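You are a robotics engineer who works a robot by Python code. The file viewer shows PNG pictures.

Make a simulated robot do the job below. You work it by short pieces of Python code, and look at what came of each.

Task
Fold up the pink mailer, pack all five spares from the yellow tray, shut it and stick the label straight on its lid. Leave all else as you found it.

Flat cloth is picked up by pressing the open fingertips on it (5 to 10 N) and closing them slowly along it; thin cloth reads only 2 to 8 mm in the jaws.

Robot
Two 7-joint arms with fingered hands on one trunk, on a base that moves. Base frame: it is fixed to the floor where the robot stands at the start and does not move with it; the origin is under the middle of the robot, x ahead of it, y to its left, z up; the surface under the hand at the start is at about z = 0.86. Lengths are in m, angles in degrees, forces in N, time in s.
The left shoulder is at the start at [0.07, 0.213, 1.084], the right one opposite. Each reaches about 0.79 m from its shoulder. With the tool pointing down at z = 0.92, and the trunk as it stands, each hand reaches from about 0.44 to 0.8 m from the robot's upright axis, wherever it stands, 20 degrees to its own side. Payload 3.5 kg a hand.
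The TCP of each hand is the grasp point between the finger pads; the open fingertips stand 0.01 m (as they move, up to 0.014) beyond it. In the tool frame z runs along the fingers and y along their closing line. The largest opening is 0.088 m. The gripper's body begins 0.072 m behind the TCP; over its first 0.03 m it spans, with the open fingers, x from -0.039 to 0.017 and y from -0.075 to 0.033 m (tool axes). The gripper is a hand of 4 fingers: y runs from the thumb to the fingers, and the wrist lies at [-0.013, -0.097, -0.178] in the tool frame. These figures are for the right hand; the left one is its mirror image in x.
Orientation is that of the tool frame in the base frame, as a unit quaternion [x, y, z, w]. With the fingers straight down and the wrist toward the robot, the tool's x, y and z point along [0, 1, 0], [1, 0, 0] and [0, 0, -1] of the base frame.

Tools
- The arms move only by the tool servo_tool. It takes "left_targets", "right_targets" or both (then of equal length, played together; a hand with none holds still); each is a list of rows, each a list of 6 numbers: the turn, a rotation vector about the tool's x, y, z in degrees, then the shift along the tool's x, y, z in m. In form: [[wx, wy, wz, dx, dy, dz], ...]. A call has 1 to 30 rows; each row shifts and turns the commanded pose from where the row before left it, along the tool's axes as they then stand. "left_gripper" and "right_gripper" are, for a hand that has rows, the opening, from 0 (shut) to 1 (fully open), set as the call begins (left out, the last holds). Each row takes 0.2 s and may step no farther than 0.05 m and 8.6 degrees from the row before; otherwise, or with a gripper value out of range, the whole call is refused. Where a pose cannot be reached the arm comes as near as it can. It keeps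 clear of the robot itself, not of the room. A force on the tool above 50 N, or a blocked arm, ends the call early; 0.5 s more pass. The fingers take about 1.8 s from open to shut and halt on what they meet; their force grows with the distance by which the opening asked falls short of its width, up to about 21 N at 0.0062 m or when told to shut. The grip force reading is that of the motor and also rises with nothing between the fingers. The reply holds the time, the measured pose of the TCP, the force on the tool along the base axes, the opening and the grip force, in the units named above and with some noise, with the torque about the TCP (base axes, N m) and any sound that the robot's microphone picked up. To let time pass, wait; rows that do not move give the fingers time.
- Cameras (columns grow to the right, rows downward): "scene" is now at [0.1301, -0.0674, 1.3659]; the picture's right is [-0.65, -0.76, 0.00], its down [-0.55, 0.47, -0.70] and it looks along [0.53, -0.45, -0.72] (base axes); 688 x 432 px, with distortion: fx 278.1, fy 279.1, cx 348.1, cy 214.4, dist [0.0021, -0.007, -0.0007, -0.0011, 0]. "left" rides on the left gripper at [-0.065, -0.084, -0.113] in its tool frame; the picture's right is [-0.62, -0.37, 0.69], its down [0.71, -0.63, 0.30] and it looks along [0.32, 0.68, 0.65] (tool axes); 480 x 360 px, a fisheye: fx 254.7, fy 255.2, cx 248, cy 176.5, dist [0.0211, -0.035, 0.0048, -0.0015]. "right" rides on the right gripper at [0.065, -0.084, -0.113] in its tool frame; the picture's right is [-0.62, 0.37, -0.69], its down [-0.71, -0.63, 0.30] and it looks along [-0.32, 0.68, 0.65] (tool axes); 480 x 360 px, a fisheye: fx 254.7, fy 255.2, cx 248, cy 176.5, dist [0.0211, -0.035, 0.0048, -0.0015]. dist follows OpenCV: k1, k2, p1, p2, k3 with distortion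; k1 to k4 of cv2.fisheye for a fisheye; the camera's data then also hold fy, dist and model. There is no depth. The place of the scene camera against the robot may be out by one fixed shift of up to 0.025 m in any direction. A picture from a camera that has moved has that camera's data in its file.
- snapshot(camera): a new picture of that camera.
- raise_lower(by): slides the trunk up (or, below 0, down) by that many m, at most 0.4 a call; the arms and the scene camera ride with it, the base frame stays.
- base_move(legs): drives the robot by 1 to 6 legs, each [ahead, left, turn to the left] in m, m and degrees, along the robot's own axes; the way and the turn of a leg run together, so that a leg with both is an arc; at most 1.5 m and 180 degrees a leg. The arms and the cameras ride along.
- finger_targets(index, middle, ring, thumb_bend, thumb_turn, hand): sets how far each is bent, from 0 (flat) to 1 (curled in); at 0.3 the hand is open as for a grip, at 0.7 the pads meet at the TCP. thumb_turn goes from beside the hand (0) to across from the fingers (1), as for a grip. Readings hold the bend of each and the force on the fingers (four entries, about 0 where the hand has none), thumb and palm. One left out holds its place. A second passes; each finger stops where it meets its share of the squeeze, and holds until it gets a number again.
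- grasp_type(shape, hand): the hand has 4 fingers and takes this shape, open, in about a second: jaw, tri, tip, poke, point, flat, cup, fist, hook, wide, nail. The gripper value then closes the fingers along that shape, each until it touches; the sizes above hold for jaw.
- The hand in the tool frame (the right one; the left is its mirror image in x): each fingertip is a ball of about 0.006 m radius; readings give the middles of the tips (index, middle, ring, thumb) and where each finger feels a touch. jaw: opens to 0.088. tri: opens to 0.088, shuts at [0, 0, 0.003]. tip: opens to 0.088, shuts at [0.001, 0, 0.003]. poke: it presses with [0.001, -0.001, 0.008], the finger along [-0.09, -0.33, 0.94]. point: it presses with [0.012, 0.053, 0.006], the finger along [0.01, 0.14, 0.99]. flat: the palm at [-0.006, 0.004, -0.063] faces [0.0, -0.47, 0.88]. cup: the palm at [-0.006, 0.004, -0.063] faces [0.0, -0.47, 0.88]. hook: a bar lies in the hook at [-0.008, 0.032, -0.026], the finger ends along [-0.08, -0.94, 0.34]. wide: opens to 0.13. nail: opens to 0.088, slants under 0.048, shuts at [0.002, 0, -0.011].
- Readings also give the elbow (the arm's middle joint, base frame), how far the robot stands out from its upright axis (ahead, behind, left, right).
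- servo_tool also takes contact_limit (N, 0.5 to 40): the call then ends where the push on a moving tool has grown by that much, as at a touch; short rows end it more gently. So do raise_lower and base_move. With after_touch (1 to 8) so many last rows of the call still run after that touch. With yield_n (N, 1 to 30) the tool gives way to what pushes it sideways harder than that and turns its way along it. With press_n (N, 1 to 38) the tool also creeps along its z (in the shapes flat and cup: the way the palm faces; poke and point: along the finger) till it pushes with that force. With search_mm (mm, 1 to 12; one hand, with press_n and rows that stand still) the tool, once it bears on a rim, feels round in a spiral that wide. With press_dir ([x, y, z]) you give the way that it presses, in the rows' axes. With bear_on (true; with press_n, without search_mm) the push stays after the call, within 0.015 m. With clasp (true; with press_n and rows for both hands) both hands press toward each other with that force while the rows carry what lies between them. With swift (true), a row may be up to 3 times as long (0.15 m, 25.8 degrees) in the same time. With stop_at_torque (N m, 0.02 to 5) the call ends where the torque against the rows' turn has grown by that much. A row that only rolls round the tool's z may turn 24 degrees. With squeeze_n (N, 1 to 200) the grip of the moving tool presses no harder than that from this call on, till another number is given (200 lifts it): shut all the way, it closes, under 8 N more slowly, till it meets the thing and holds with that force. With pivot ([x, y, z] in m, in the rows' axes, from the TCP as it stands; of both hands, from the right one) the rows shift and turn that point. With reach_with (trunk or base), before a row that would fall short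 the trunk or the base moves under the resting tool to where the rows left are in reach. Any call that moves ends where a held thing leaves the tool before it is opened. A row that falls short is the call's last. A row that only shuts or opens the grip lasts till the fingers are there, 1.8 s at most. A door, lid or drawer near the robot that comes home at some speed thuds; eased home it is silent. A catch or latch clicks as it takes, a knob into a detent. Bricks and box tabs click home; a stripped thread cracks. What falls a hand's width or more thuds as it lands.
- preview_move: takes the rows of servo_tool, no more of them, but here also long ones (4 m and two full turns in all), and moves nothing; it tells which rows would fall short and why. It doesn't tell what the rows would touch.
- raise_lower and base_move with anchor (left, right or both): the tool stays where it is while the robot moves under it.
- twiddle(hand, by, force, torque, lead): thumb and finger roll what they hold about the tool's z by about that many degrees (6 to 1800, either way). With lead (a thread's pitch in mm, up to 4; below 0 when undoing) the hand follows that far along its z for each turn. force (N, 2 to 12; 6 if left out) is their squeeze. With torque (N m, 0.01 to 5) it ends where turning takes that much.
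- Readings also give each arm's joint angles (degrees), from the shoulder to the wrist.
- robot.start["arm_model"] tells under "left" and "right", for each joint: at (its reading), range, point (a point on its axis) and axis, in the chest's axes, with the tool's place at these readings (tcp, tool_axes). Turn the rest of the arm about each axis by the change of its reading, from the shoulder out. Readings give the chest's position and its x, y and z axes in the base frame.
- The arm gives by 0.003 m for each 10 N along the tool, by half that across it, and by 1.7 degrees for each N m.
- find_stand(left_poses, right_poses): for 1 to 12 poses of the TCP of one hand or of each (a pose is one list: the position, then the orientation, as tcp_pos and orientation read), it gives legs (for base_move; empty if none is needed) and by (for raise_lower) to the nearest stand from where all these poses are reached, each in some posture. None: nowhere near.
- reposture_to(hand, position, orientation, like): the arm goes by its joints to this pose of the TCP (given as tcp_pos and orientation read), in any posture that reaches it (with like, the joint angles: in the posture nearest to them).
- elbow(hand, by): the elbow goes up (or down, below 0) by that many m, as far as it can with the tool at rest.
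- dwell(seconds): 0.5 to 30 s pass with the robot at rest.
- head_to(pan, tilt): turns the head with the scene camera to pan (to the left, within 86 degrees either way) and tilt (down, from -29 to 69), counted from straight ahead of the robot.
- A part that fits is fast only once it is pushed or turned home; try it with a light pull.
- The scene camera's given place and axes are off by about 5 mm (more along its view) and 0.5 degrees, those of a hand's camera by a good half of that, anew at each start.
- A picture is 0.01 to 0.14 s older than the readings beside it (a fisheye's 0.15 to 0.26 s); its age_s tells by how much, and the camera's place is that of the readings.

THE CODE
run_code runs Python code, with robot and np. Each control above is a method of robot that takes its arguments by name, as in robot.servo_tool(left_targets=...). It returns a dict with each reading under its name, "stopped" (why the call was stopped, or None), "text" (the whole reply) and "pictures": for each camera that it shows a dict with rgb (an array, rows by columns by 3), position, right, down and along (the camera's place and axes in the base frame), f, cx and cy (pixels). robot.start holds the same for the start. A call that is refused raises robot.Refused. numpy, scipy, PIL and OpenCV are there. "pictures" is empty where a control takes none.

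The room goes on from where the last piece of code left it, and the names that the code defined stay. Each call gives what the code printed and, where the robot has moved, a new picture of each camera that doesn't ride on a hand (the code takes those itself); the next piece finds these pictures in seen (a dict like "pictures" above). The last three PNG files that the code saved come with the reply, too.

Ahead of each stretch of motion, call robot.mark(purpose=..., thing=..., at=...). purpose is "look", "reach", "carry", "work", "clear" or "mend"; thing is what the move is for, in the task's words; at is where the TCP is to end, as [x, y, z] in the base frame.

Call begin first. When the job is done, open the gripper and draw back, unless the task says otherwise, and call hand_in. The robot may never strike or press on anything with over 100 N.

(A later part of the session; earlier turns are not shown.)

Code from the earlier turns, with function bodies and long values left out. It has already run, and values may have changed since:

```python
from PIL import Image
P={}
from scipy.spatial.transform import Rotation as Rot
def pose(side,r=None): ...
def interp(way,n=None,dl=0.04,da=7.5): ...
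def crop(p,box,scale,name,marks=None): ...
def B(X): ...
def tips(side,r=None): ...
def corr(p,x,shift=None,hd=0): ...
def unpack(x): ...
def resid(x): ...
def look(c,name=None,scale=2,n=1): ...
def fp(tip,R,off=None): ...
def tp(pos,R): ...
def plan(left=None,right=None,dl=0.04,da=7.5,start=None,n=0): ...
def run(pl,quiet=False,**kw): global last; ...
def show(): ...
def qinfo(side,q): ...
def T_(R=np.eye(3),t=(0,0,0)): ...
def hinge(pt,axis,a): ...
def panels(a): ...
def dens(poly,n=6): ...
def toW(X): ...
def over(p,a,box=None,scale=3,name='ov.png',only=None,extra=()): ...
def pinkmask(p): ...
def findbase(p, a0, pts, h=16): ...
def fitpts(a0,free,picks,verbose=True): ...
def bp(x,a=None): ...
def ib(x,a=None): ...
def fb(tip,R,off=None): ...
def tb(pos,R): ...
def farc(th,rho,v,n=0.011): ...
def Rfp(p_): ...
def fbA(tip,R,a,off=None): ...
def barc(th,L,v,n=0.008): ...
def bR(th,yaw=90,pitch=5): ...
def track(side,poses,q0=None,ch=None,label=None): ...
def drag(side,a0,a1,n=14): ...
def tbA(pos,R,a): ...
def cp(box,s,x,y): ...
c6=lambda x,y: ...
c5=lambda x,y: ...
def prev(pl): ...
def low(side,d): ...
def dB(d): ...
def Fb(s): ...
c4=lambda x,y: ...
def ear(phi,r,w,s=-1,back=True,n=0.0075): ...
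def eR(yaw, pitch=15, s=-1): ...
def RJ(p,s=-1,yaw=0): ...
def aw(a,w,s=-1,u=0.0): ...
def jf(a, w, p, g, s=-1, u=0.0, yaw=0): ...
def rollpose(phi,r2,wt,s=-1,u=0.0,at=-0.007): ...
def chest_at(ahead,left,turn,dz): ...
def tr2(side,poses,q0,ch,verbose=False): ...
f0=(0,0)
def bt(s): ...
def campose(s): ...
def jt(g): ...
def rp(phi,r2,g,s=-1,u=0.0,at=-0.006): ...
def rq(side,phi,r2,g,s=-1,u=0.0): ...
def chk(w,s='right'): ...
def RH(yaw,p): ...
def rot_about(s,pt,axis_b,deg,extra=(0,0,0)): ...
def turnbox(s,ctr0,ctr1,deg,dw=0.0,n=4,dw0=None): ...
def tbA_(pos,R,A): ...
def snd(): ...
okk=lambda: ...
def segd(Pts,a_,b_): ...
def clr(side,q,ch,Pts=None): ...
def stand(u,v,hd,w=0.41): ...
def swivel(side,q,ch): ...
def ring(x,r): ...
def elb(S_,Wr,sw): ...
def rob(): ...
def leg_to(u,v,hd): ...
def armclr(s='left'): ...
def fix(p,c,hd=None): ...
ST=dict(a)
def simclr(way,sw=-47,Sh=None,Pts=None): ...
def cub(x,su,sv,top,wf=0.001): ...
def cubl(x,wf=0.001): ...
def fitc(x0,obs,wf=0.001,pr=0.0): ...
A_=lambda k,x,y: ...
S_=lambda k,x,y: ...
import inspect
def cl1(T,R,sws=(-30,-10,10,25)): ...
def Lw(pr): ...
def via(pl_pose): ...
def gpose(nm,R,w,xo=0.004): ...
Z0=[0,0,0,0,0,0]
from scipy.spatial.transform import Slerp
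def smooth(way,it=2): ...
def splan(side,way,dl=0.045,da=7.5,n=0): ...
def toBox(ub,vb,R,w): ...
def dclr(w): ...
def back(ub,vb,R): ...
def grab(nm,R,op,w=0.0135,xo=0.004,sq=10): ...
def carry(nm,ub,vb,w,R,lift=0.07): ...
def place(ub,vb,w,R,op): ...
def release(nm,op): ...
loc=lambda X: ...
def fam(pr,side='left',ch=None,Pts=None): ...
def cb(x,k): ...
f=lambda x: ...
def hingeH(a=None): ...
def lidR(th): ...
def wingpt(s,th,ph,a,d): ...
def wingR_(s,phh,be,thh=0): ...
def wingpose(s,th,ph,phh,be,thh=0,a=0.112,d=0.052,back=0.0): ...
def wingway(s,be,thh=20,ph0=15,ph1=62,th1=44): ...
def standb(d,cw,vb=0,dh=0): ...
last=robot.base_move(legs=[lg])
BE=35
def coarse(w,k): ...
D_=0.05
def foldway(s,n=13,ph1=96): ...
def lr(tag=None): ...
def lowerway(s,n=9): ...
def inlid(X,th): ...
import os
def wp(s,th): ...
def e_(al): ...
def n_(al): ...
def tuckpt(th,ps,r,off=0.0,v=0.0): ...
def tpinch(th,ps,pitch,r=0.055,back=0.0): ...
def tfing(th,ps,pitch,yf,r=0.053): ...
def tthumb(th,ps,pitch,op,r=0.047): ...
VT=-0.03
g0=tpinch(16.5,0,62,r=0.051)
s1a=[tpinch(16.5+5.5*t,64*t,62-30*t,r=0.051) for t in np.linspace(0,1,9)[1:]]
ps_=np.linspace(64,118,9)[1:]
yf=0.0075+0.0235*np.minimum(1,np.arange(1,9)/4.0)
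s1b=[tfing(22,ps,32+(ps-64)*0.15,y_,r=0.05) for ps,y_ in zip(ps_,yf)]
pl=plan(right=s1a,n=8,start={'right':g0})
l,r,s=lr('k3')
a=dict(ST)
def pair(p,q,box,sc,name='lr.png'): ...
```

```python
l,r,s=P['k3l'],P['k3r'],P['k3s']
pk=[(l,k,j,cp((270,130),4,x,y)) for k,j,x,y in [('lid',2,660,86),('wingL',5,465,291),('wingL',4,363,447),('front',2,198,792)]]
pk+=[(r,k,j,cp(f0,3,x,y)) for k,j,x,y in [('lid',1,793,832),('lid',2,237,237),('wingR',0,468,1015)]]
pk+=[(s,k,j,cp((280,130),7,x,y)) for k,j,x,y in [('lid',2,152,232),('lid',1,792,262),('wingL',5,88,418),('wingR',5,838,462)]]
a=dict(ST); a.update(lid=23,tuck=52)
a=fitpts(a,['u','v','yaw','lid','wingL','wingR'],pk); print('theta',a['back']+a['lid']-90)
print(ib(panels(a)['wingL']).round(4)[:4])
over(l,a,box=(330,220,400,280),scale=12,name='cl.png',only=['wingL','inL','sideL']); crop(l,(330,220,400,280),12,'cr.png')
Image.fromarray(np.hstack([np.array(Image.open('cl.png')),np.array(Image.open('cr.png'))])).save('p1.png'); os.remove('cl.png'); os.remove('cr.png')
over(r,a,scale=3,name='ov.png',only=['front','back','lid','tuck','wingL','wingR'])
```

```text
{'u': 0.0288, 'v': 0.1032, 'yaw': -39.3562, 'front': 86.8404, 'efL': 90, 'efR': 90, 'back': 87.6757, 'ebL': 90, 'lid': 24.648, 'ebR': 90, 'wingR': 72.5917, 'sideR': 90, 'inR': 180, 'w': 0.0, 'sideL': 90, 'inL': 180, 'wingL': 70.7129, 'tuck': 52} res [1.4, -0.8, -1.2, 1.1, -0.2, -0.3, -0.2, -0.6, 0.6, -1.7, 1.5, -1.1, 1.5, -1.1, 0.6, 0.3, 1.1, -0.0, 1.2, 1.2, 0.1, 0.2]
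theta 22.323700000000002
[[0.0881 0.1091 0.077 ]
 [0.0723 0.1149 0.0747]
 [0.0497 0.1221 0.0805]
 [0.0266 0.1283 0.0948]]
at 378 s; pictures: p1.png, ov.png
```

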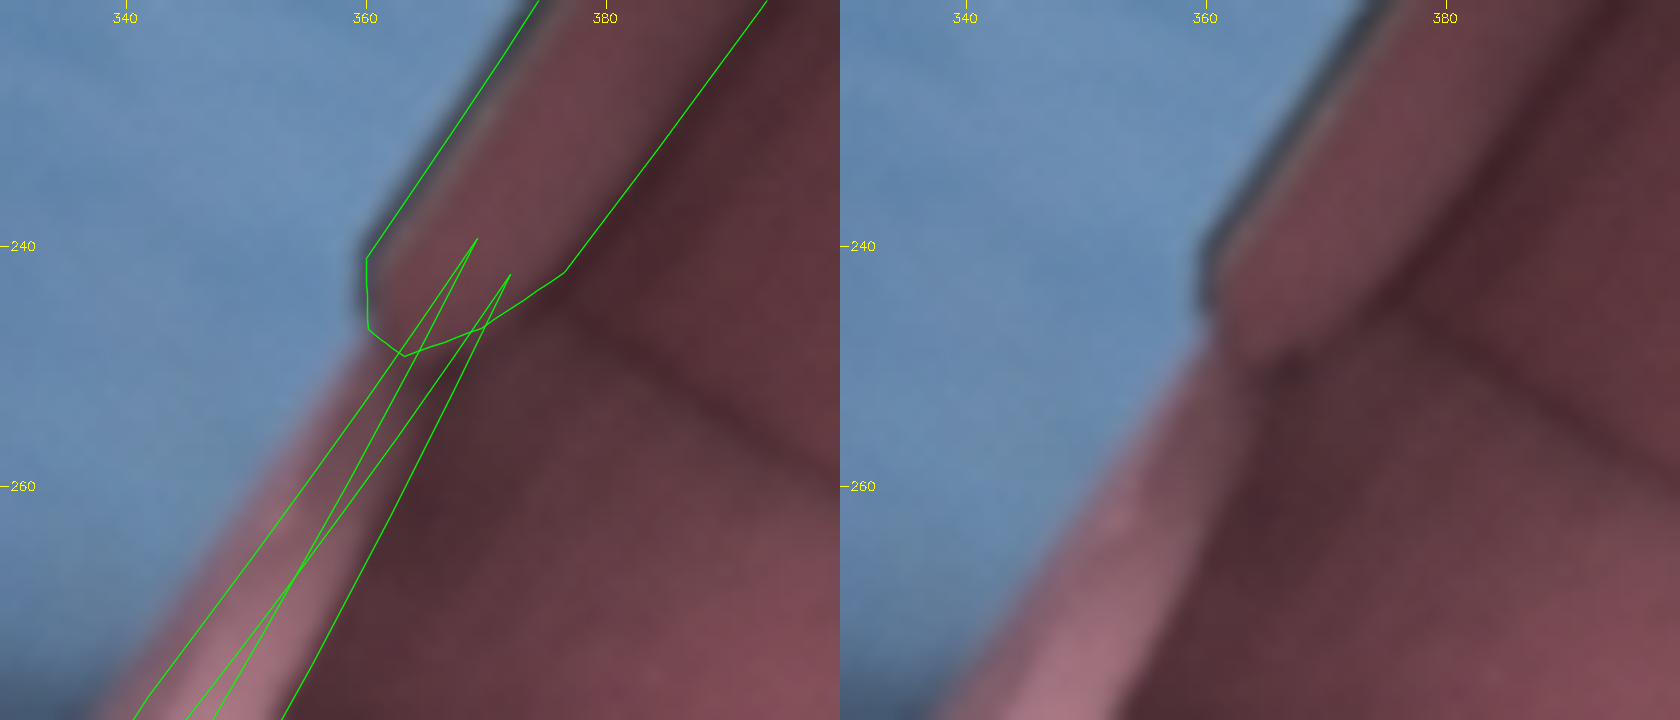

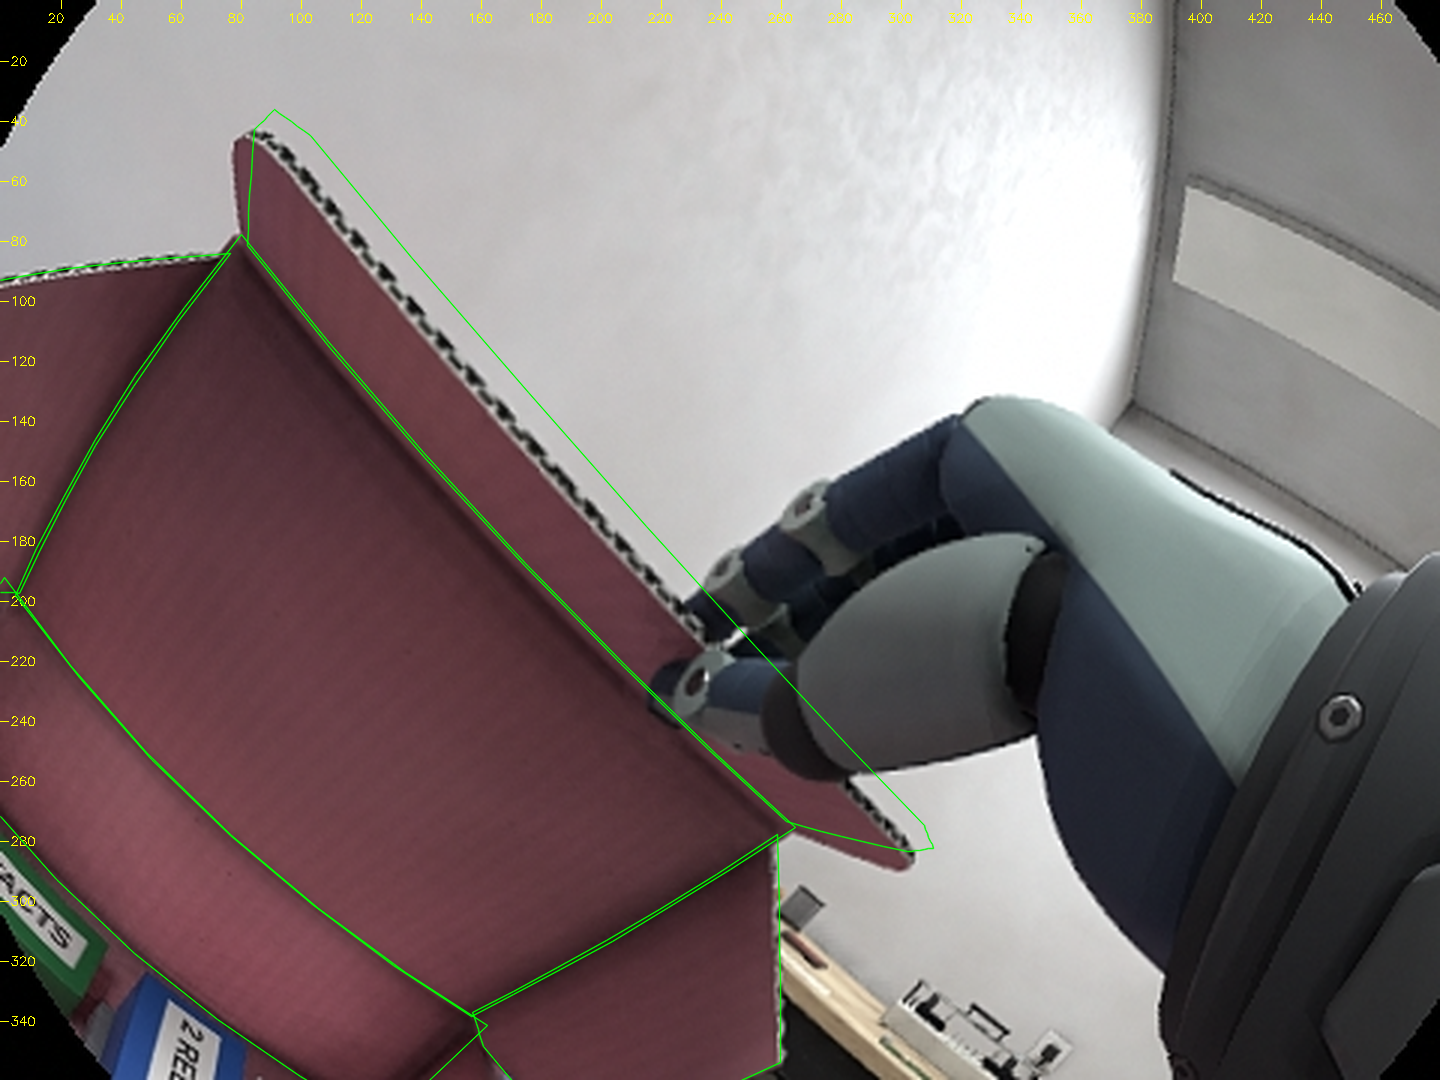

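```python
c1=[tpinch(22-1.5*t,64+20*t,32-14*t,r=0.051) for t in np.linspace(0,1,4)[1:]]
ps_=np.linspace(84,122,7)[1:]; yf=0.0065+0.0245*np.minimum(1,np.arange(1,7)/4.0)
def tfing2(th,ps,pitch,yf,r): R=RH(0,pitch); return tb(tuckpt(th,ps,r,0.0065,VT)-R@[0,yf,0.003],R)
c2=[tfing2(20.5,ps,18+(ps-84)*0.25,y_,0.048) for ps,y_ in zip(ps_,yf)]
pa=plan(right=c1,n=3,start={'right':s1a[-1]}); pb=plan(right=c2,n=6,start={'right':c1[-1]})
print(np.round(pb['right_targets'],4))
if prev({'right_targets':list(pa['right_targets'])+list(pb['right_targets'])}):
    run(pa,quiet=True); print(last['right_ft_force'],last['right_finger forces'],last['stopped'],bt('right'))
    if last['stopped'] is None: run(pb,right_gripper=0.05/0.088)
print(bt('right'),last['right_wrist_torque'])
l,r,s=lr('k4')
a.update(tuck=112)
over(r,a,scale=3,name='ov.png',only=['front','back','lid','tuck','wingL','wingR'])
```

```text
[[ 1.4971  0.     -0.      0.     -0.0096  0.0011]
 [ 1.437  -0.      0.      0.     -0.0094  0.0023]
 [ 1.4741 -0.     -0.     -0.     -0.0093  0.0028]
 [ 1.53   -0.      0.     -0.     -0.0092  0.0032]
 [ 1.7462  0.     -0.     -0.     -0.0046  0.0041]
 [ 1.8156 -0.      0.      0.     -0.0023  0.0046]]
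9 rows: ['every row is in reach']
[-1.7, 3.5, 7.0] [2.5, 10.6, 2.6, 0.1, 8.0, 0.1] None [[-0.0194, -0.028, 0.2192], [-0.0183, -0.0433, 0.2195], [-0.023, -0.0568, 0.2174], [-0.0239, -0.0327, 0.2071]]
t 381.2 stopped: None
  left tcpB [0.0648 0.321  0.1527] F_B [ 0.4  0.8 -0.3] w 0.0286 ff [0.1, 0.0, 0.1, 0.1, 0.0, 0.1] q [ 89  35  54 117  67  94  81]
     tips [[0.0846, 0.3254, 0.1583], [0.0845, 0.3303, 0.1458], [0.0819, 0.3386, 0.1331], [0.0469, 0.3092, 0.1487]]
  right tcpB [-0.0083  0.095   0.1654] F_B [-2.1  1.4  3.1] w 0.0512 ff [0.3, 3.7, 0.0, 0.0, 0.0, 0.0] q [ 89   0  46  88  47 100   1]
     tips [[0.0099, 0.0881, 0.1957], [-0.0002, 0.0771, 0.196], [-0.0113, 0.0682, 0.1958], [-0.0177, 0.1032, 0.1376]]
  ! right joints allow a turn about the tool's z of: [190.0, -30.0]
  ! stops so far: 1, the hardest at 52 N
[[-0.0021, -0.0259, 0.1957], [-0.0033, -0.0408, 0.196], [-0.0066, -0.0546, 0.1958], [-0.0332, -0.031, 0.1376]] [-0.14, -0.07, -0.05]
at 382 s; pictures: scene, lr.png, ov.png
```

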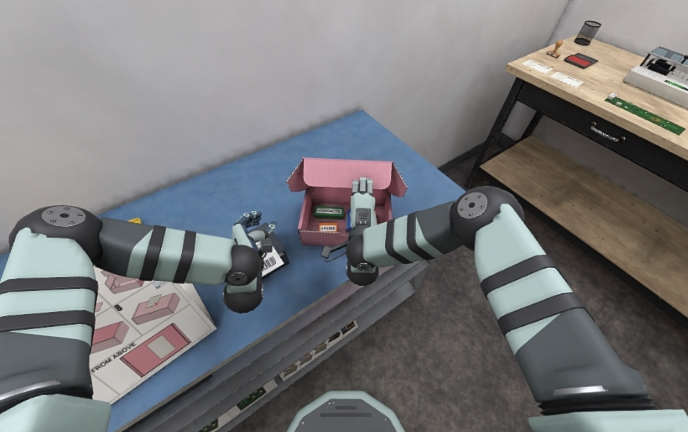

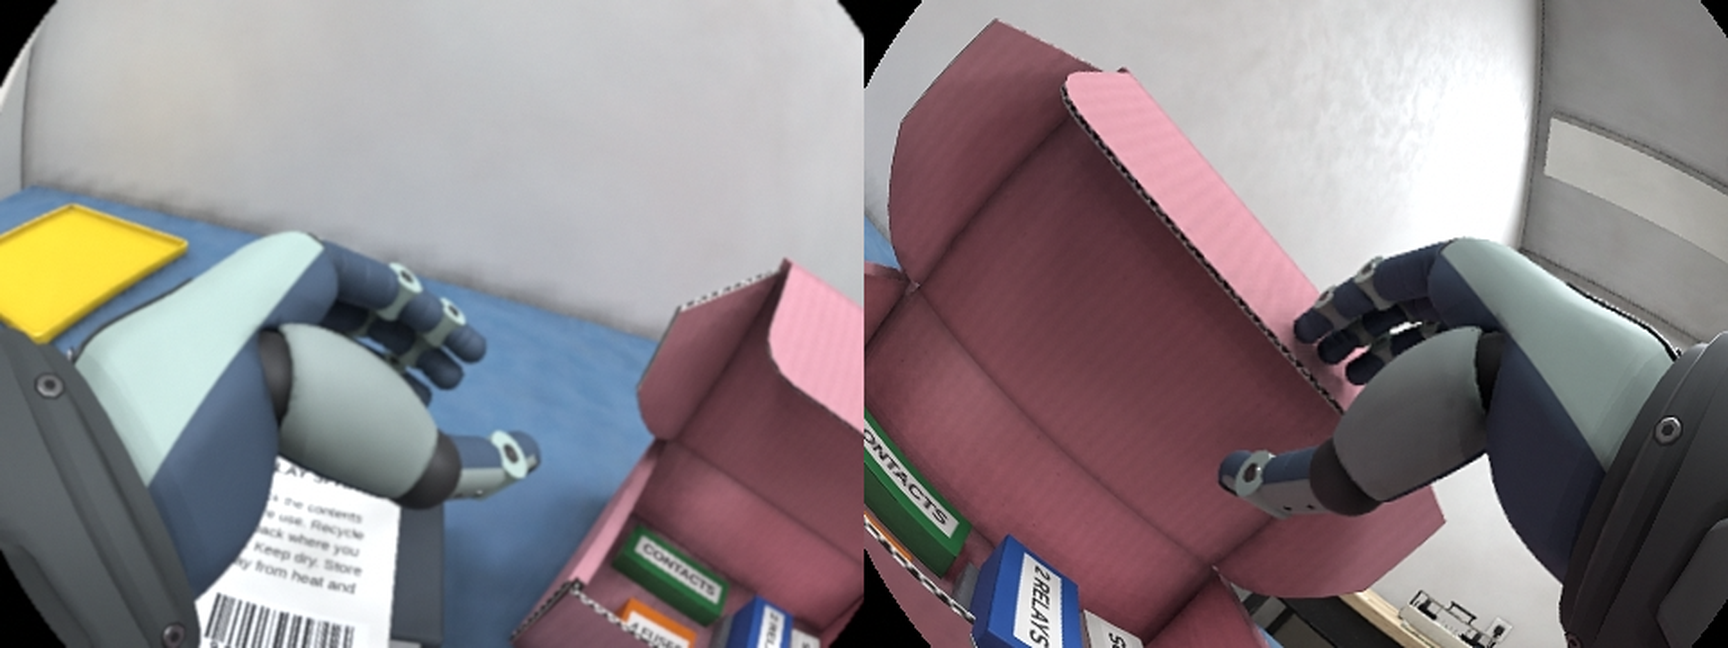

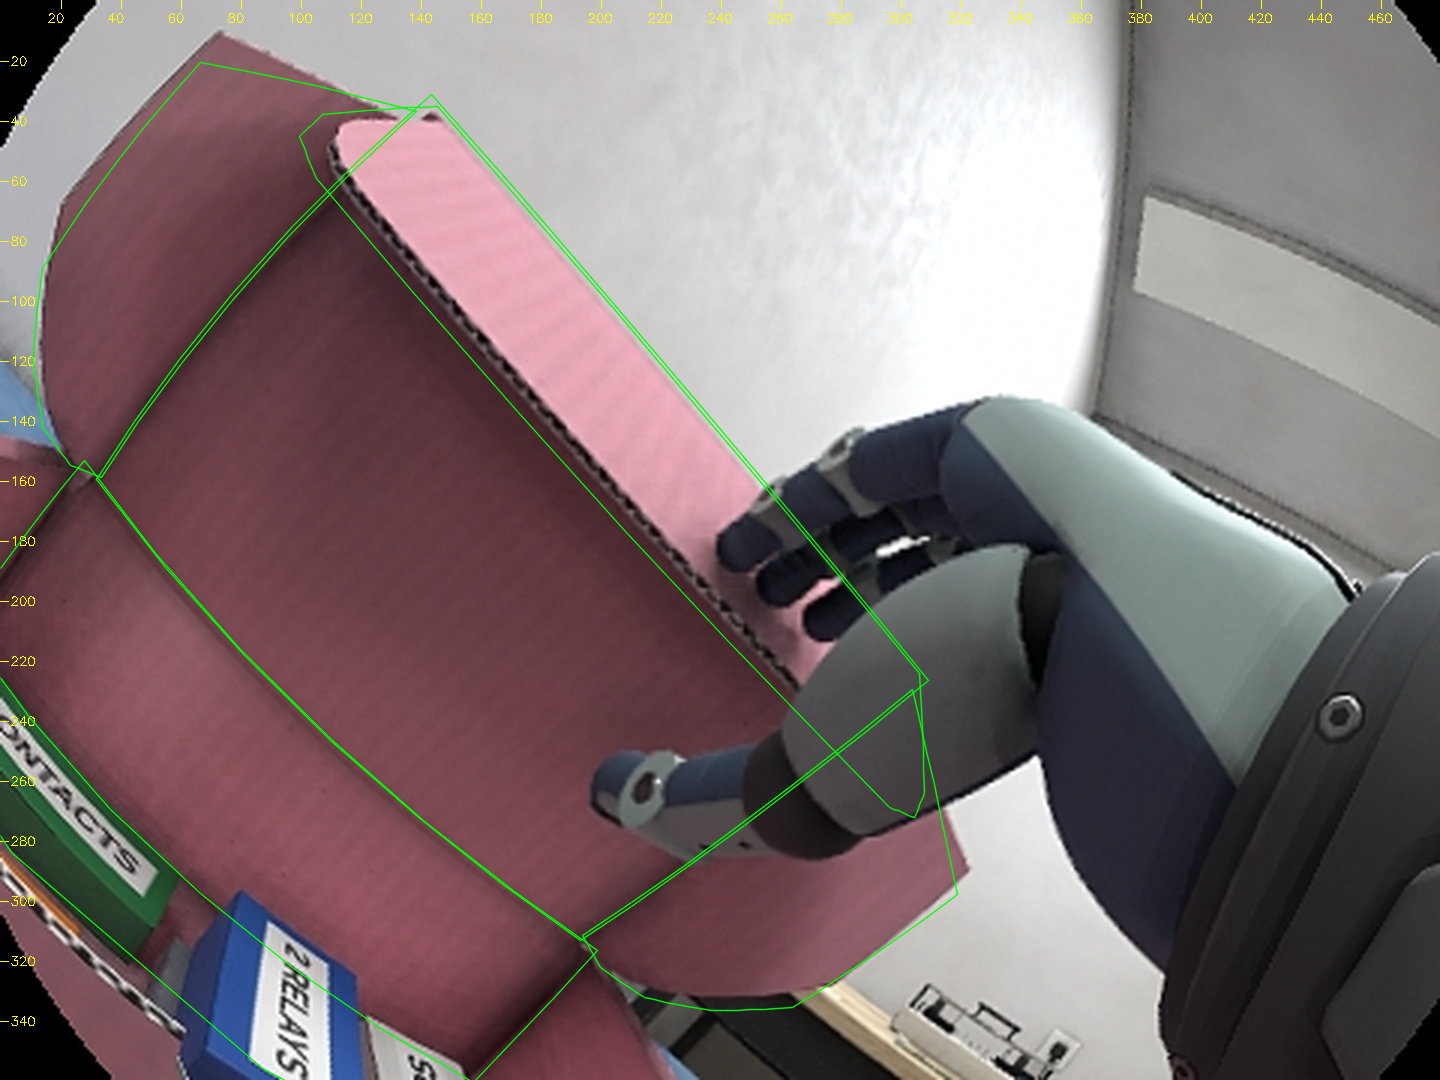

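```python
l,r,s=P['k4l'],P['k4r'],P['k4s']
pk=[(l,k,j,cp(f0,1.8,x,y)) for k,j,x,y in [('lid',2,787,260),('wingL',5,680,310),('wingL',4,638,393),('front',2,574,586)]]
pk+=[(r,k,j,cp(f0,3,x,y)) for k,j,x,y in [('lid',2,436,114),('wingL',5,220,34),('wingL',4,62,204),('wingR',5,968,870),('wingR',0,585,940)]]
a=fitpts(a,['u','v','yaw','lid','wingL','wingR'],pk); print('theta',a['back']+a['lid']-90)
ST.update(a); print(bt('right'))
q=ib(B(tips('right')))[1]-(hingeH()+0.156*e_(a['back']+a['lid']-90)); rr=np.hypot(q[0],q[2]); print('r',rr,'psi',np.degrees(np.arctan2(-q[0],q[2])+np.arcsin(0.0065/rr))-(a['back']+a['lid']-90))
HP=np.array([[-0.02,y_,z_] for y_ in (-0.05,-0.03,-0.01,0.01,0.03) for z_ in (-0.06,-0.08,-0.10)]+[[-0.012,-0.025,-0.035],[-0.012,-0.035,-0.05],[-0.012,0.02,-0.03],[-0.05,-0.07,-0.10],[-0.075,-0.075,-0.10]])
def tuckcloud(th,ps): return np.array([tuckpt(th,ps,r_,0,v_) for r_ in np.linspace(0,0.067,12) for v_ in np.linspace(-1,1,45)*(0.11 if r_<0.053 else 0.11-(r_-0.052)*0.9)])
for aa,be,thh,th in [(0.112,35,15,46),(0.105,35,20,43),(0.10,30,15,42),(0.10,35,20,42),(0.10,25,10,42)]:
    p_,R_=wingpose(1,th,97,62,be,thh,a=aa,d=0.05); X=ib(B(p_+HP@R_.T))
    print(aa,be,thh,th,[round(min(np.linalg.norm(tuckcloud(th,ps)-x,axis=1).min() for x in X),3) for ps in (50,60,70)],'ring w',ib(B(p_+R_@[0.023,0.004,0])).round(3))
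```

```text
{'u': 0.0291, 'v': 0.1036, 'yaw': -40.1363, 'front': 86.8404, 'efL': 90, 'efR': 90, 'back': 87.6757, 'ebL': 90, 'lid': 19.4049, 'ebR': 90, 'wingR': 63.1912, 'sideR': 90, 'inR': 180, 'w': 0.0, 'sideL': 90, 'inL': 180, 'wingL': 52.7326, 'tuck': 112} res [0.9, -0.1, -1.0, 1.5, -0.4, -0.8, 0.1, -0.3, 1.3, -0.9, 0.3, -0.4, 0.5, 1.6, 0.8, -0.9, -0.1, -0.8]
theta 17.080600000000004
[[-0.0047, -0.0243, 0.1957], [-0.0053, -0.0392, 0.196], [-0.008, -0.0531, 0.1958], [-0.0355, -0.0305, 0.1376]]
r 0.05162517547892046 psi 115.09631005968359
0.112 35 15 46 [np.float64(0.024), np.float64(0.013), np.float64(0.007)] ring w [-0.04   0.12   0.097]
0.105 35 20 43 [np.float64(0.037), np.float64(0.026), np.float64(0.016)] ring w [-0.031  0.12   0.097]
0.1 30 15 42 [np.float64(0.041), np.float64(0.03), np.float64(0.02)] ring w [-0.027  0.119  0.095]
0.1 35 20 42 [np.float64(0.041), np.float64(0.031), np.float64(0.02)] ring w [-0.027  0.12   0.095]
0.1 25 10 42 [np.float64(0.041), np.float64(0.03), np.float64(0.02)] ring w [-0.027  0.118  0.095]
at 382 s; pictures: none, as the robot has not moved
```

```python
def handcloud(sd,op):
    m=1 if sd=='left' else -1; h=0.006+op/2; pts=[]
    for x in (-0.005,0.009,0.023): pts+=[(x,h,0.003,0.0065),(x,max(h+0.002,0.012+h*0.75),-0.015,0.007),(x,0.02+h*0.55,-0.033,0.008),(x,0.022,-0.06,0.012)]
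    pts+=[(0,-h,0.003,0.0065),(0,-(0.014+h*0.7),-0.018,0.008),(0,-(0.024+h*0.45),-0.04,0.011),(0,-(0.032+h*0.2),-0.06,0.013)]
    for x in (-0.006,0.025):
        for y,z in ((0.0,-0.075),(-0.025,-0.085),(-0.05,-0.10),(-0.01,-0.10)): pts.append((x,y,z,0.014))
    pts+=[(0.013,-0.06,-0.125,0.04),(0.013,-0.097,-0.178,0.042),(-0.07,-0.09,-0.118,0.02)]
    pts=np.array(pts); pts[:,0]*=m; return pts
def panelcloud(a,keys):
    out={}
    for k in keys:
        V=B(toW(panels(a)[k])); c=V.mean(0); pts=[]
        for i in range(len(V)):
            p0,p1=V[i],V[(i+1)%len(V)]; n=max(2,int(np.linalg.norm(p1-p0)/0.005))
            for t in np.linspace(0,1,n):
                e=p0+(p1-p0)*t; m=max(2,int(np.linalg.norm(e-c)/0.006)); pts+=list(e+(c-e)*np.linspace(0,1,m)[:,None])
        out[k]=np.array(pts)
    return out
from scipy.spatial import cKDTree
def handclr(sd,way,op,a,keys=('lid','tuck','wingL','wingR','front','sideL','sideR'),dl=0.01):
    H=handcloud(sd,op); T={k:cKDTree(v) for k,v in panelcloud(a,keys).items()}; res={k:[] for k in keys}
    for p_,R_ in (interp(way,dl=dl) if len(way)>1 else way):
        X=B(p_+H[:,:3]@R_.T)
        for k in keys: res[k].append((T[k].query(X)[0]-H[:,3]).min())
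    print(sd,{k:(round(float(min(v)),3),int(np.argmin(v)),len(v)) for k,v in res.items()})
A_=0.10
def wpose(s,th,ph,phh,thh,back=0): return wingpose(s,th,ph,phh,BE,thh,a=A_,d=D_,back=back)
gL=wpose(1,17,53,42,5); gR=wpose(-1,17,62,46,5)
preL=wpose(1,17,53,42,5,0.04); preR=wpose(-1,17,62,46,5,0.04)
up=[tfing2(17,100,29,0.031,0.052),tfing2(17,80,32,0.031,0.058)]
mid=Slerp([0,1],Rot.from_matrix([RH(0,32),wingR_(-1,46,BE,5)]))
wr=[pose('right')]+up[:1]+smooth([up[1],tb((-0.085,-0.05,0.205),mid(0.15).as_matrix()),tb((-0.08,-0.15,0.19),mid(0.7).as_matrix()),preR])
wl=smooth([pose('left'),tb((-0.05,0.19,0.18),wingR_(1,48,BE,7)),preL])
a=dict(ST); a.update(tuck=60)
handclr('right',wr[2:]+[gR],0.04,a); handclr('left',wl+[gL],0.04,a)
pl=plan(left=wl[1:],right=wr[1:],dl=0.035); prev(pl)
```

```text
right {'lid': (0.041, 23, 24), 'tuck': (0.007, 0, 24), 'wingL': (0.154, 0, 24), 'wingR': (0.01, 21, 24), 'front': (0.098, 13, 24), 'sideL': (0.166, 0, 24), 'sideR': (0.07, 23, 24)}
left {'lid': (0.043, 15, 16), 'tuck': (0.061, 15, 16), 'wingL': (0.013, 12, 16), 'wingR': (0.242, 15, 16), 'front': (0.088, 0, 16), 'sideL': (0.075, 15, 16), 'sideR': (0.258, 15, 16)}
11 rows: ['every row is in reach']
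at 382 s; pictures: scene
```

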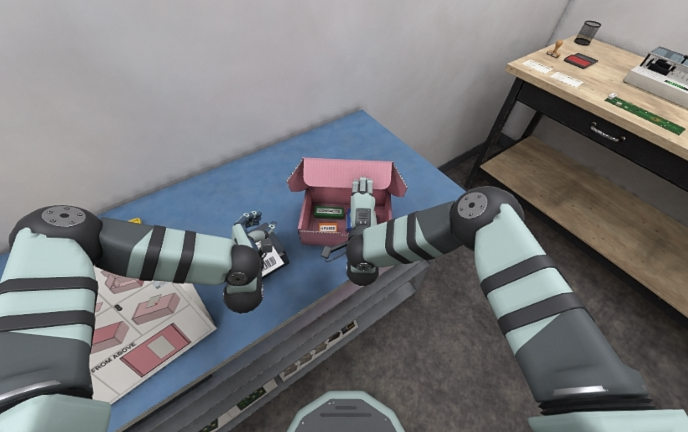

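```python
robot.mark(purpose='mend',thing='lid wings of the mailer',at=gL[0].tolist())
pl=plan(left=wl[1:],right=wr[1:],dl=0.03)
if prev(pl): run(pl,left_gripper=0.045/0.13,right_gripper=0.046/0.088)
armclr(); print(bt('left'),bt('right'))
l,r,s=lr('w6')
a=dict(ST); a.update(tuck=60)
over(l,a,scale=2,name='cl.png',only=['front','lid','tuck','wingL','wingR']); over(r,a,scale=2,name='cr.png',only=['front','lid','tuck','wingL','wingR'])
Image.fromarray(np.hstack([np.array(Image.open('cl.png')),np.array(Image.open('cr.png'))])).save('lr.png'); os.remove('cl.png'); os.remove('cr.png')
over(s,a,box=(260,130,440,270),scale=7,name='ov.png',only=['front','lid','tuck','wingL','wingR'])
```

```text
11 rows: ['every row is in reach']
t 386.4 stopped: None
  left tcpB [0.1314 0.24   0.1814] F_B [-0.9  0.2 -0.2] w 0.043 ff [0.1, 0.0, 0.0, 0.0, 0.0, 0.0] q [118  -4 -13 101 -25  50  55]
     tips [[0.1595, 0.2354, 0.1858], [0.1594, 0.2431, 0.1743], [0.1606, 0.253, 0.1636], [0.103, 0.2371, 0.1775]]
  right tcpB [-0.0904 -0.0117  0.1736] F_B [-0.2 -0.4 -0.2] w 0.045 ff [0.0, 0.1, 0.0, 0.0, 0.0, 0.0] q [114  24  26 111  13  60  45]
     tips [[-0.0838, -0.0401, 0.1781], [-0.0902, -0.0409, 0.1656], [-0.1, -0.0425, 0.1559], [-0.0911, 0.0184, 0.1706]]
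  ! left joints allow a turn about the tool's z of: [200.0, -240.0]
  ! right joints allow a turn about the tool's z of: [220.0, -40.0]
  ! stops so far: 1, the hardest at 52 N
rob [ -0.483   0.479 -36.303] chest w 0.412 elbow [-0.087  0.437  0.526] swivel 8 clear [0.288 0.12  0.12  0.188]
[[0.0147, 0.1848, 0.1858], [0.0097, 0.1907, 0.1743], [0.0042, 0.199, 0.1636], [-0.0296, 0.1497, 0.1775]] [[0.0063, -0.1826, 0.1781], [0.002, -0.1874, 0.1656], [-0.0046, -0.195, 0.1559], [-0.037, -0.1426, 0.1706]]
at 386 s; pictures: scene, lr.png, ov.png
```

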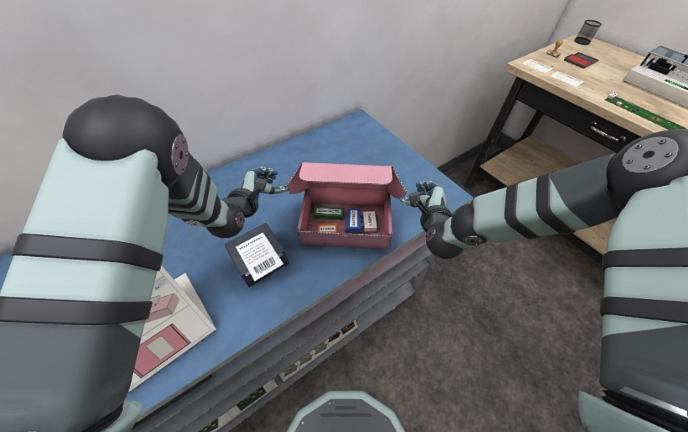

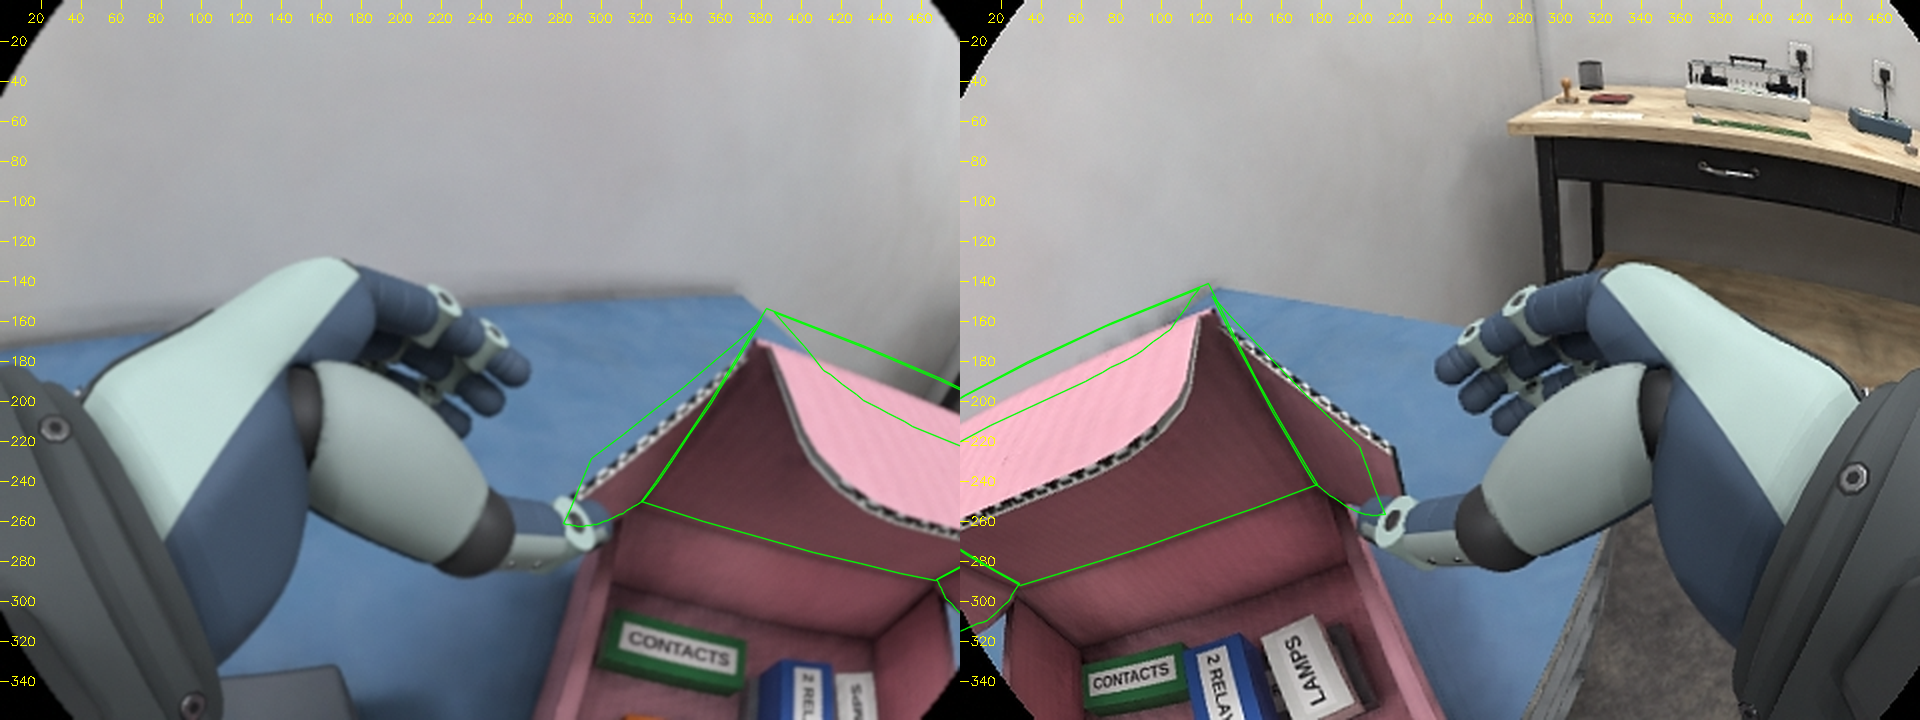

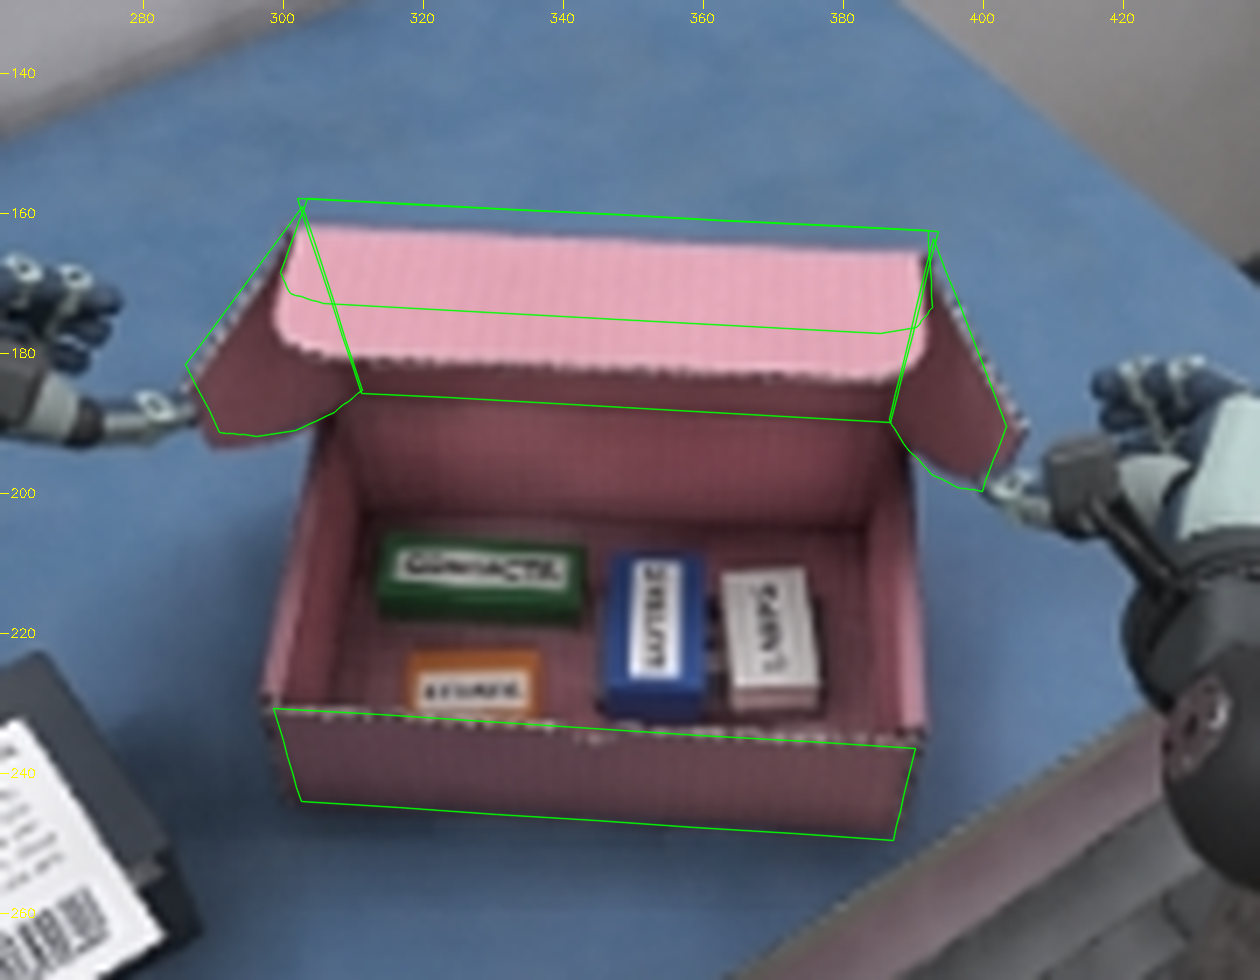

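```python
src=inspect.getsource(panels).replace("(.364,-.110),(.377,-.104),(.382,-.092),(.382,.092),(.377,.104),(.364,.110)","(.360,-.110),(.373,-.103),(.3785,-.089),(.3785,.089),(.373,.103),(.360,.110)")
exec(src)
l,r,s=P['w6l'],P['w6r'],P['w6s']; bx=(260,130)
pk=[(l,k,j,cp(f0,2,x,y)) for k,j,x,y in [('lid',2,757,342),('wingR',0,935,585),('wingL',0,640,505)]]
pk+=[(r,k,j,cp(f0,2,x,y)) for k,j,x,y in [('lid',1,255,311),('wingR',5,436,450),('wingL',0,58,590)]]
pk+=[(s,k,j,cp(bx,7,x,y)) for k,j,x,y in [('lid',2,292,226),('lid',1,926,254),('wingL',5,186,392),('wingL',4,208,446),('wingR',5,1026,428),('wingR',4,1003,483),('front',2,272,708),('front',1,915,740),('tuck',4,335,356),('tuck',3,868,379)]]
a=fitpts(a,['u','v','yaw','lid','wingL','wingR','tuck'],pk); TH=a['back']+a['lid']-90; print('theta',TH)
ST.update(a)
over(l,a,scale=2,name='cl.png',only=['front','lid','tuck','wingL','wingR']); over(r,a,scale=2,name='cr.png',only=['front','lid','tuck','wingL','wingR'])
Image.fromarray(np.hstack([np.array(Image.open('cl.png')),np.array(Image.open('cr.png'))])).save('lr.png'); os.remove('cl.png'); os.remove('cr.png')
gL=wpose(1,TH,a['wingL'],42,7); gR=wpose(-1,TH,a['wingR'],44,7)
handclr('left',[pose('left'),gL],0.043,a); handclr('right',[pose('right'),gR],0.045,a)
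def way2(s,ph0,phh0):
    w=[wpose(s,TH+(1*t),ph0+(99-ph0)*t,phh0+(62-phh0)*t,7) for t in np.linspace(0,1,6)[1:]]
    return w+[wpose(s,TH+1+(46-TH-1)*t,99,62,7+10*t) for t in np.linspace(0,1,5)[1:]]
b=dict(a); b.update(lid=45.3,wingL=97,wingR=97)
handclr('left',way2(1,a['wingL'],42)[-1:],0.002,b)
prev(plan(left=[gL]+way2(1,a['wingL'],42),right=[gR]+way2(-1,a['wingR'],44),dl=0.012,da=5))
```

```text
{'u': 0.0279, 'v': 0.1051, 'yaw': -39.4143, 'front': 86.8404, 'efL': 90, 'efR': 90, 'back': 87.6757, 'ebL': 90, 'lid': 23.9774, 'ebR': 90, 'wingR': 52.5828, 'sideR': 90, 'inR': 180, 'w': 0.0, 'sideL': 90, 'inL': 180, 'wingL': 49.0762, 'tuck': 61.2802} res [3.4, -0.3, 0.0, -2.8, 0.0, -0.6, -2.7, -0.5, -0.2, -0.1, -0.5, -1.3, -0.4, 1.3, 1.3, 1.4, -1.8, 0.3, 0.2, 0.5, 1.0, 1.9, 0.4, 1.5, 0.2, 1.0, 0.2, 1.3, -0.7, -0.1, -0.1, 0.2]
theta 21.65310000000001
left {'lid': (0.046, 3, 4), 'tuck': (0.056, 0, 4), 'wingL': (0.01, 0, 4), 'wingR': (0.244, 3, 4), 'front': (0.097, 3, 4), 'sideL': (0.069, 3, 4), 'sideR': (0.258, 3, 4)}
right {'lid': (0.045, 3, 4), 'tuck': (0.057, 3, 4), 'wingL': (0.24, 3, 4), 'wingR': (0.017, 0, 4), 'front': (0.095, 3, 4), 'sideL': (0.254, 3, 4), 'sideR': (0.068, 3, 4)}
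left {'lid': (0.041, 0, 1), 'tuck': (0.031, 0, 1), 'wingL': (-0.002, 0, 1), 'wingR': (0.186, 0, 1), 'front': (0.032, 0, 1), 'sideL': (0.007, 0, 1), 'sideR': (0.211, 0, 1)}
11 rows: ['every row is in reach']
at 386 s; pictures: scene, lr.png
```

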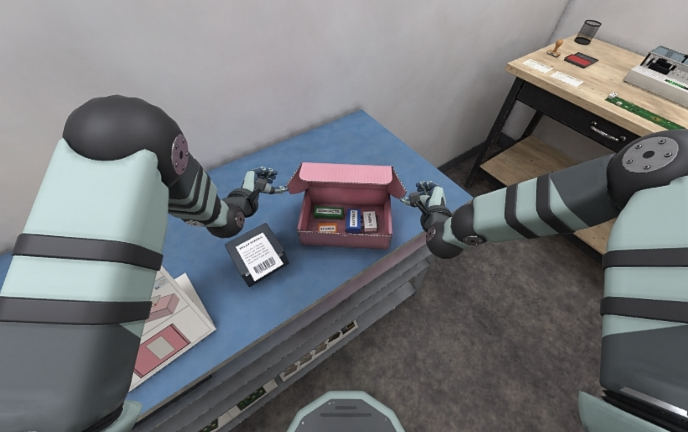

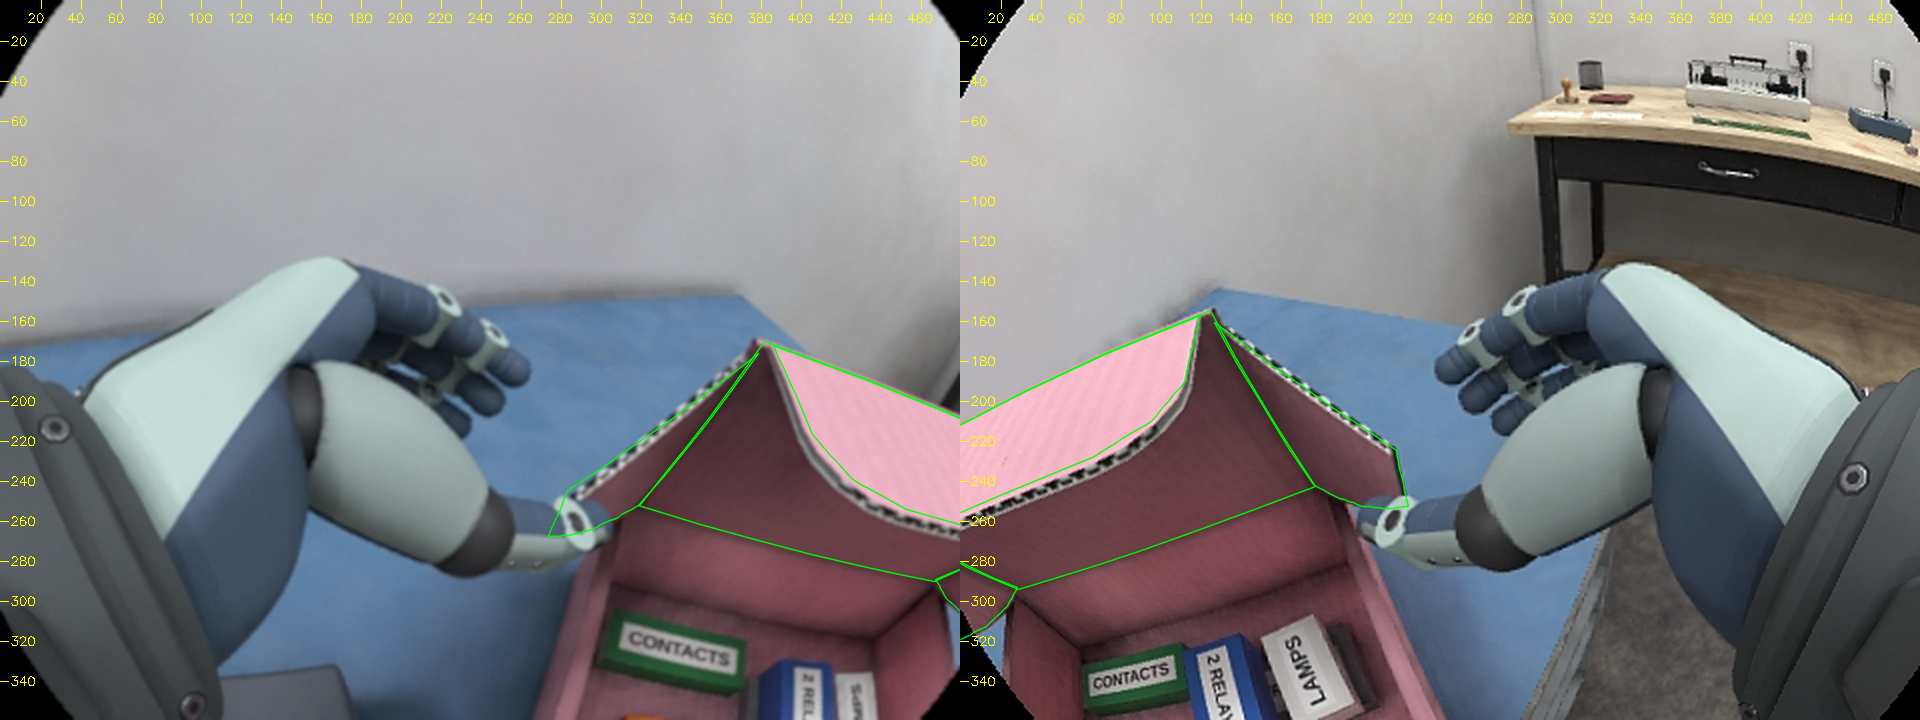

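```python
gL=wpose(1,TH,51,42,7); gR=wpose(-1,TH,53,44,7)
def way2(s,ph0,phh0):
    w=[wpose(s,TH+(12-TH)*min(1,t*2.5),ph0+(99-ph0)*t,phh0+(62-phh0)*t,7) for t in np.linspace(0,1,7)[1:]]
    return w+[wpose(s,12+34*t,99,62,7+10*t) for t in np.linspace(0,1,7)[1:]]
pl=plan(left=[gL],right=[gR],dl=0.018)
run(pl,quiet=True); print(bt('left'),bt('right'),last['left_finger forces'],last['right_finger forces'])
if max(last['left_finger forces']+last['right_finger forces'])<0.6:
    run(dict(left_targets=[Z0],right_targets=[Z0]),left_gripper=0,right_gripper=0,squeeze_n=5,quiet=True)
    print(last['left_width'],last['right_width'],last['left_finger forces'],last['right_finger forces'])
l,r,s=lr('w7')
```

```text
[[0.0323, 0.1626, 0.1589], [0.0275, 0.1686, 0.1474], [0.0224, 0.1771, 0.1366], [-0.0116, 0.1274, 0.1486]] [[0.0312, -0.1629, 0.1627], [0.0275, -0.1678, 0.15], [0.0217, -0.1756, 0.1401], [-0.013, -0.1243, 0.1531]] [0.1, 0.0, 0.0, 0.1, 0.0, 0.1] [0.1, 0.1, 0.0, 0.0, 0.1, 0.1]
0.0 0.0001 [3.0, 0.7, 4.6, 0.0, 7.3, 0.0] [4.3, 2.4, 1.1, 0.1, 7.2, 0.0]
at 390 s; pictures: scene, lr.png
```

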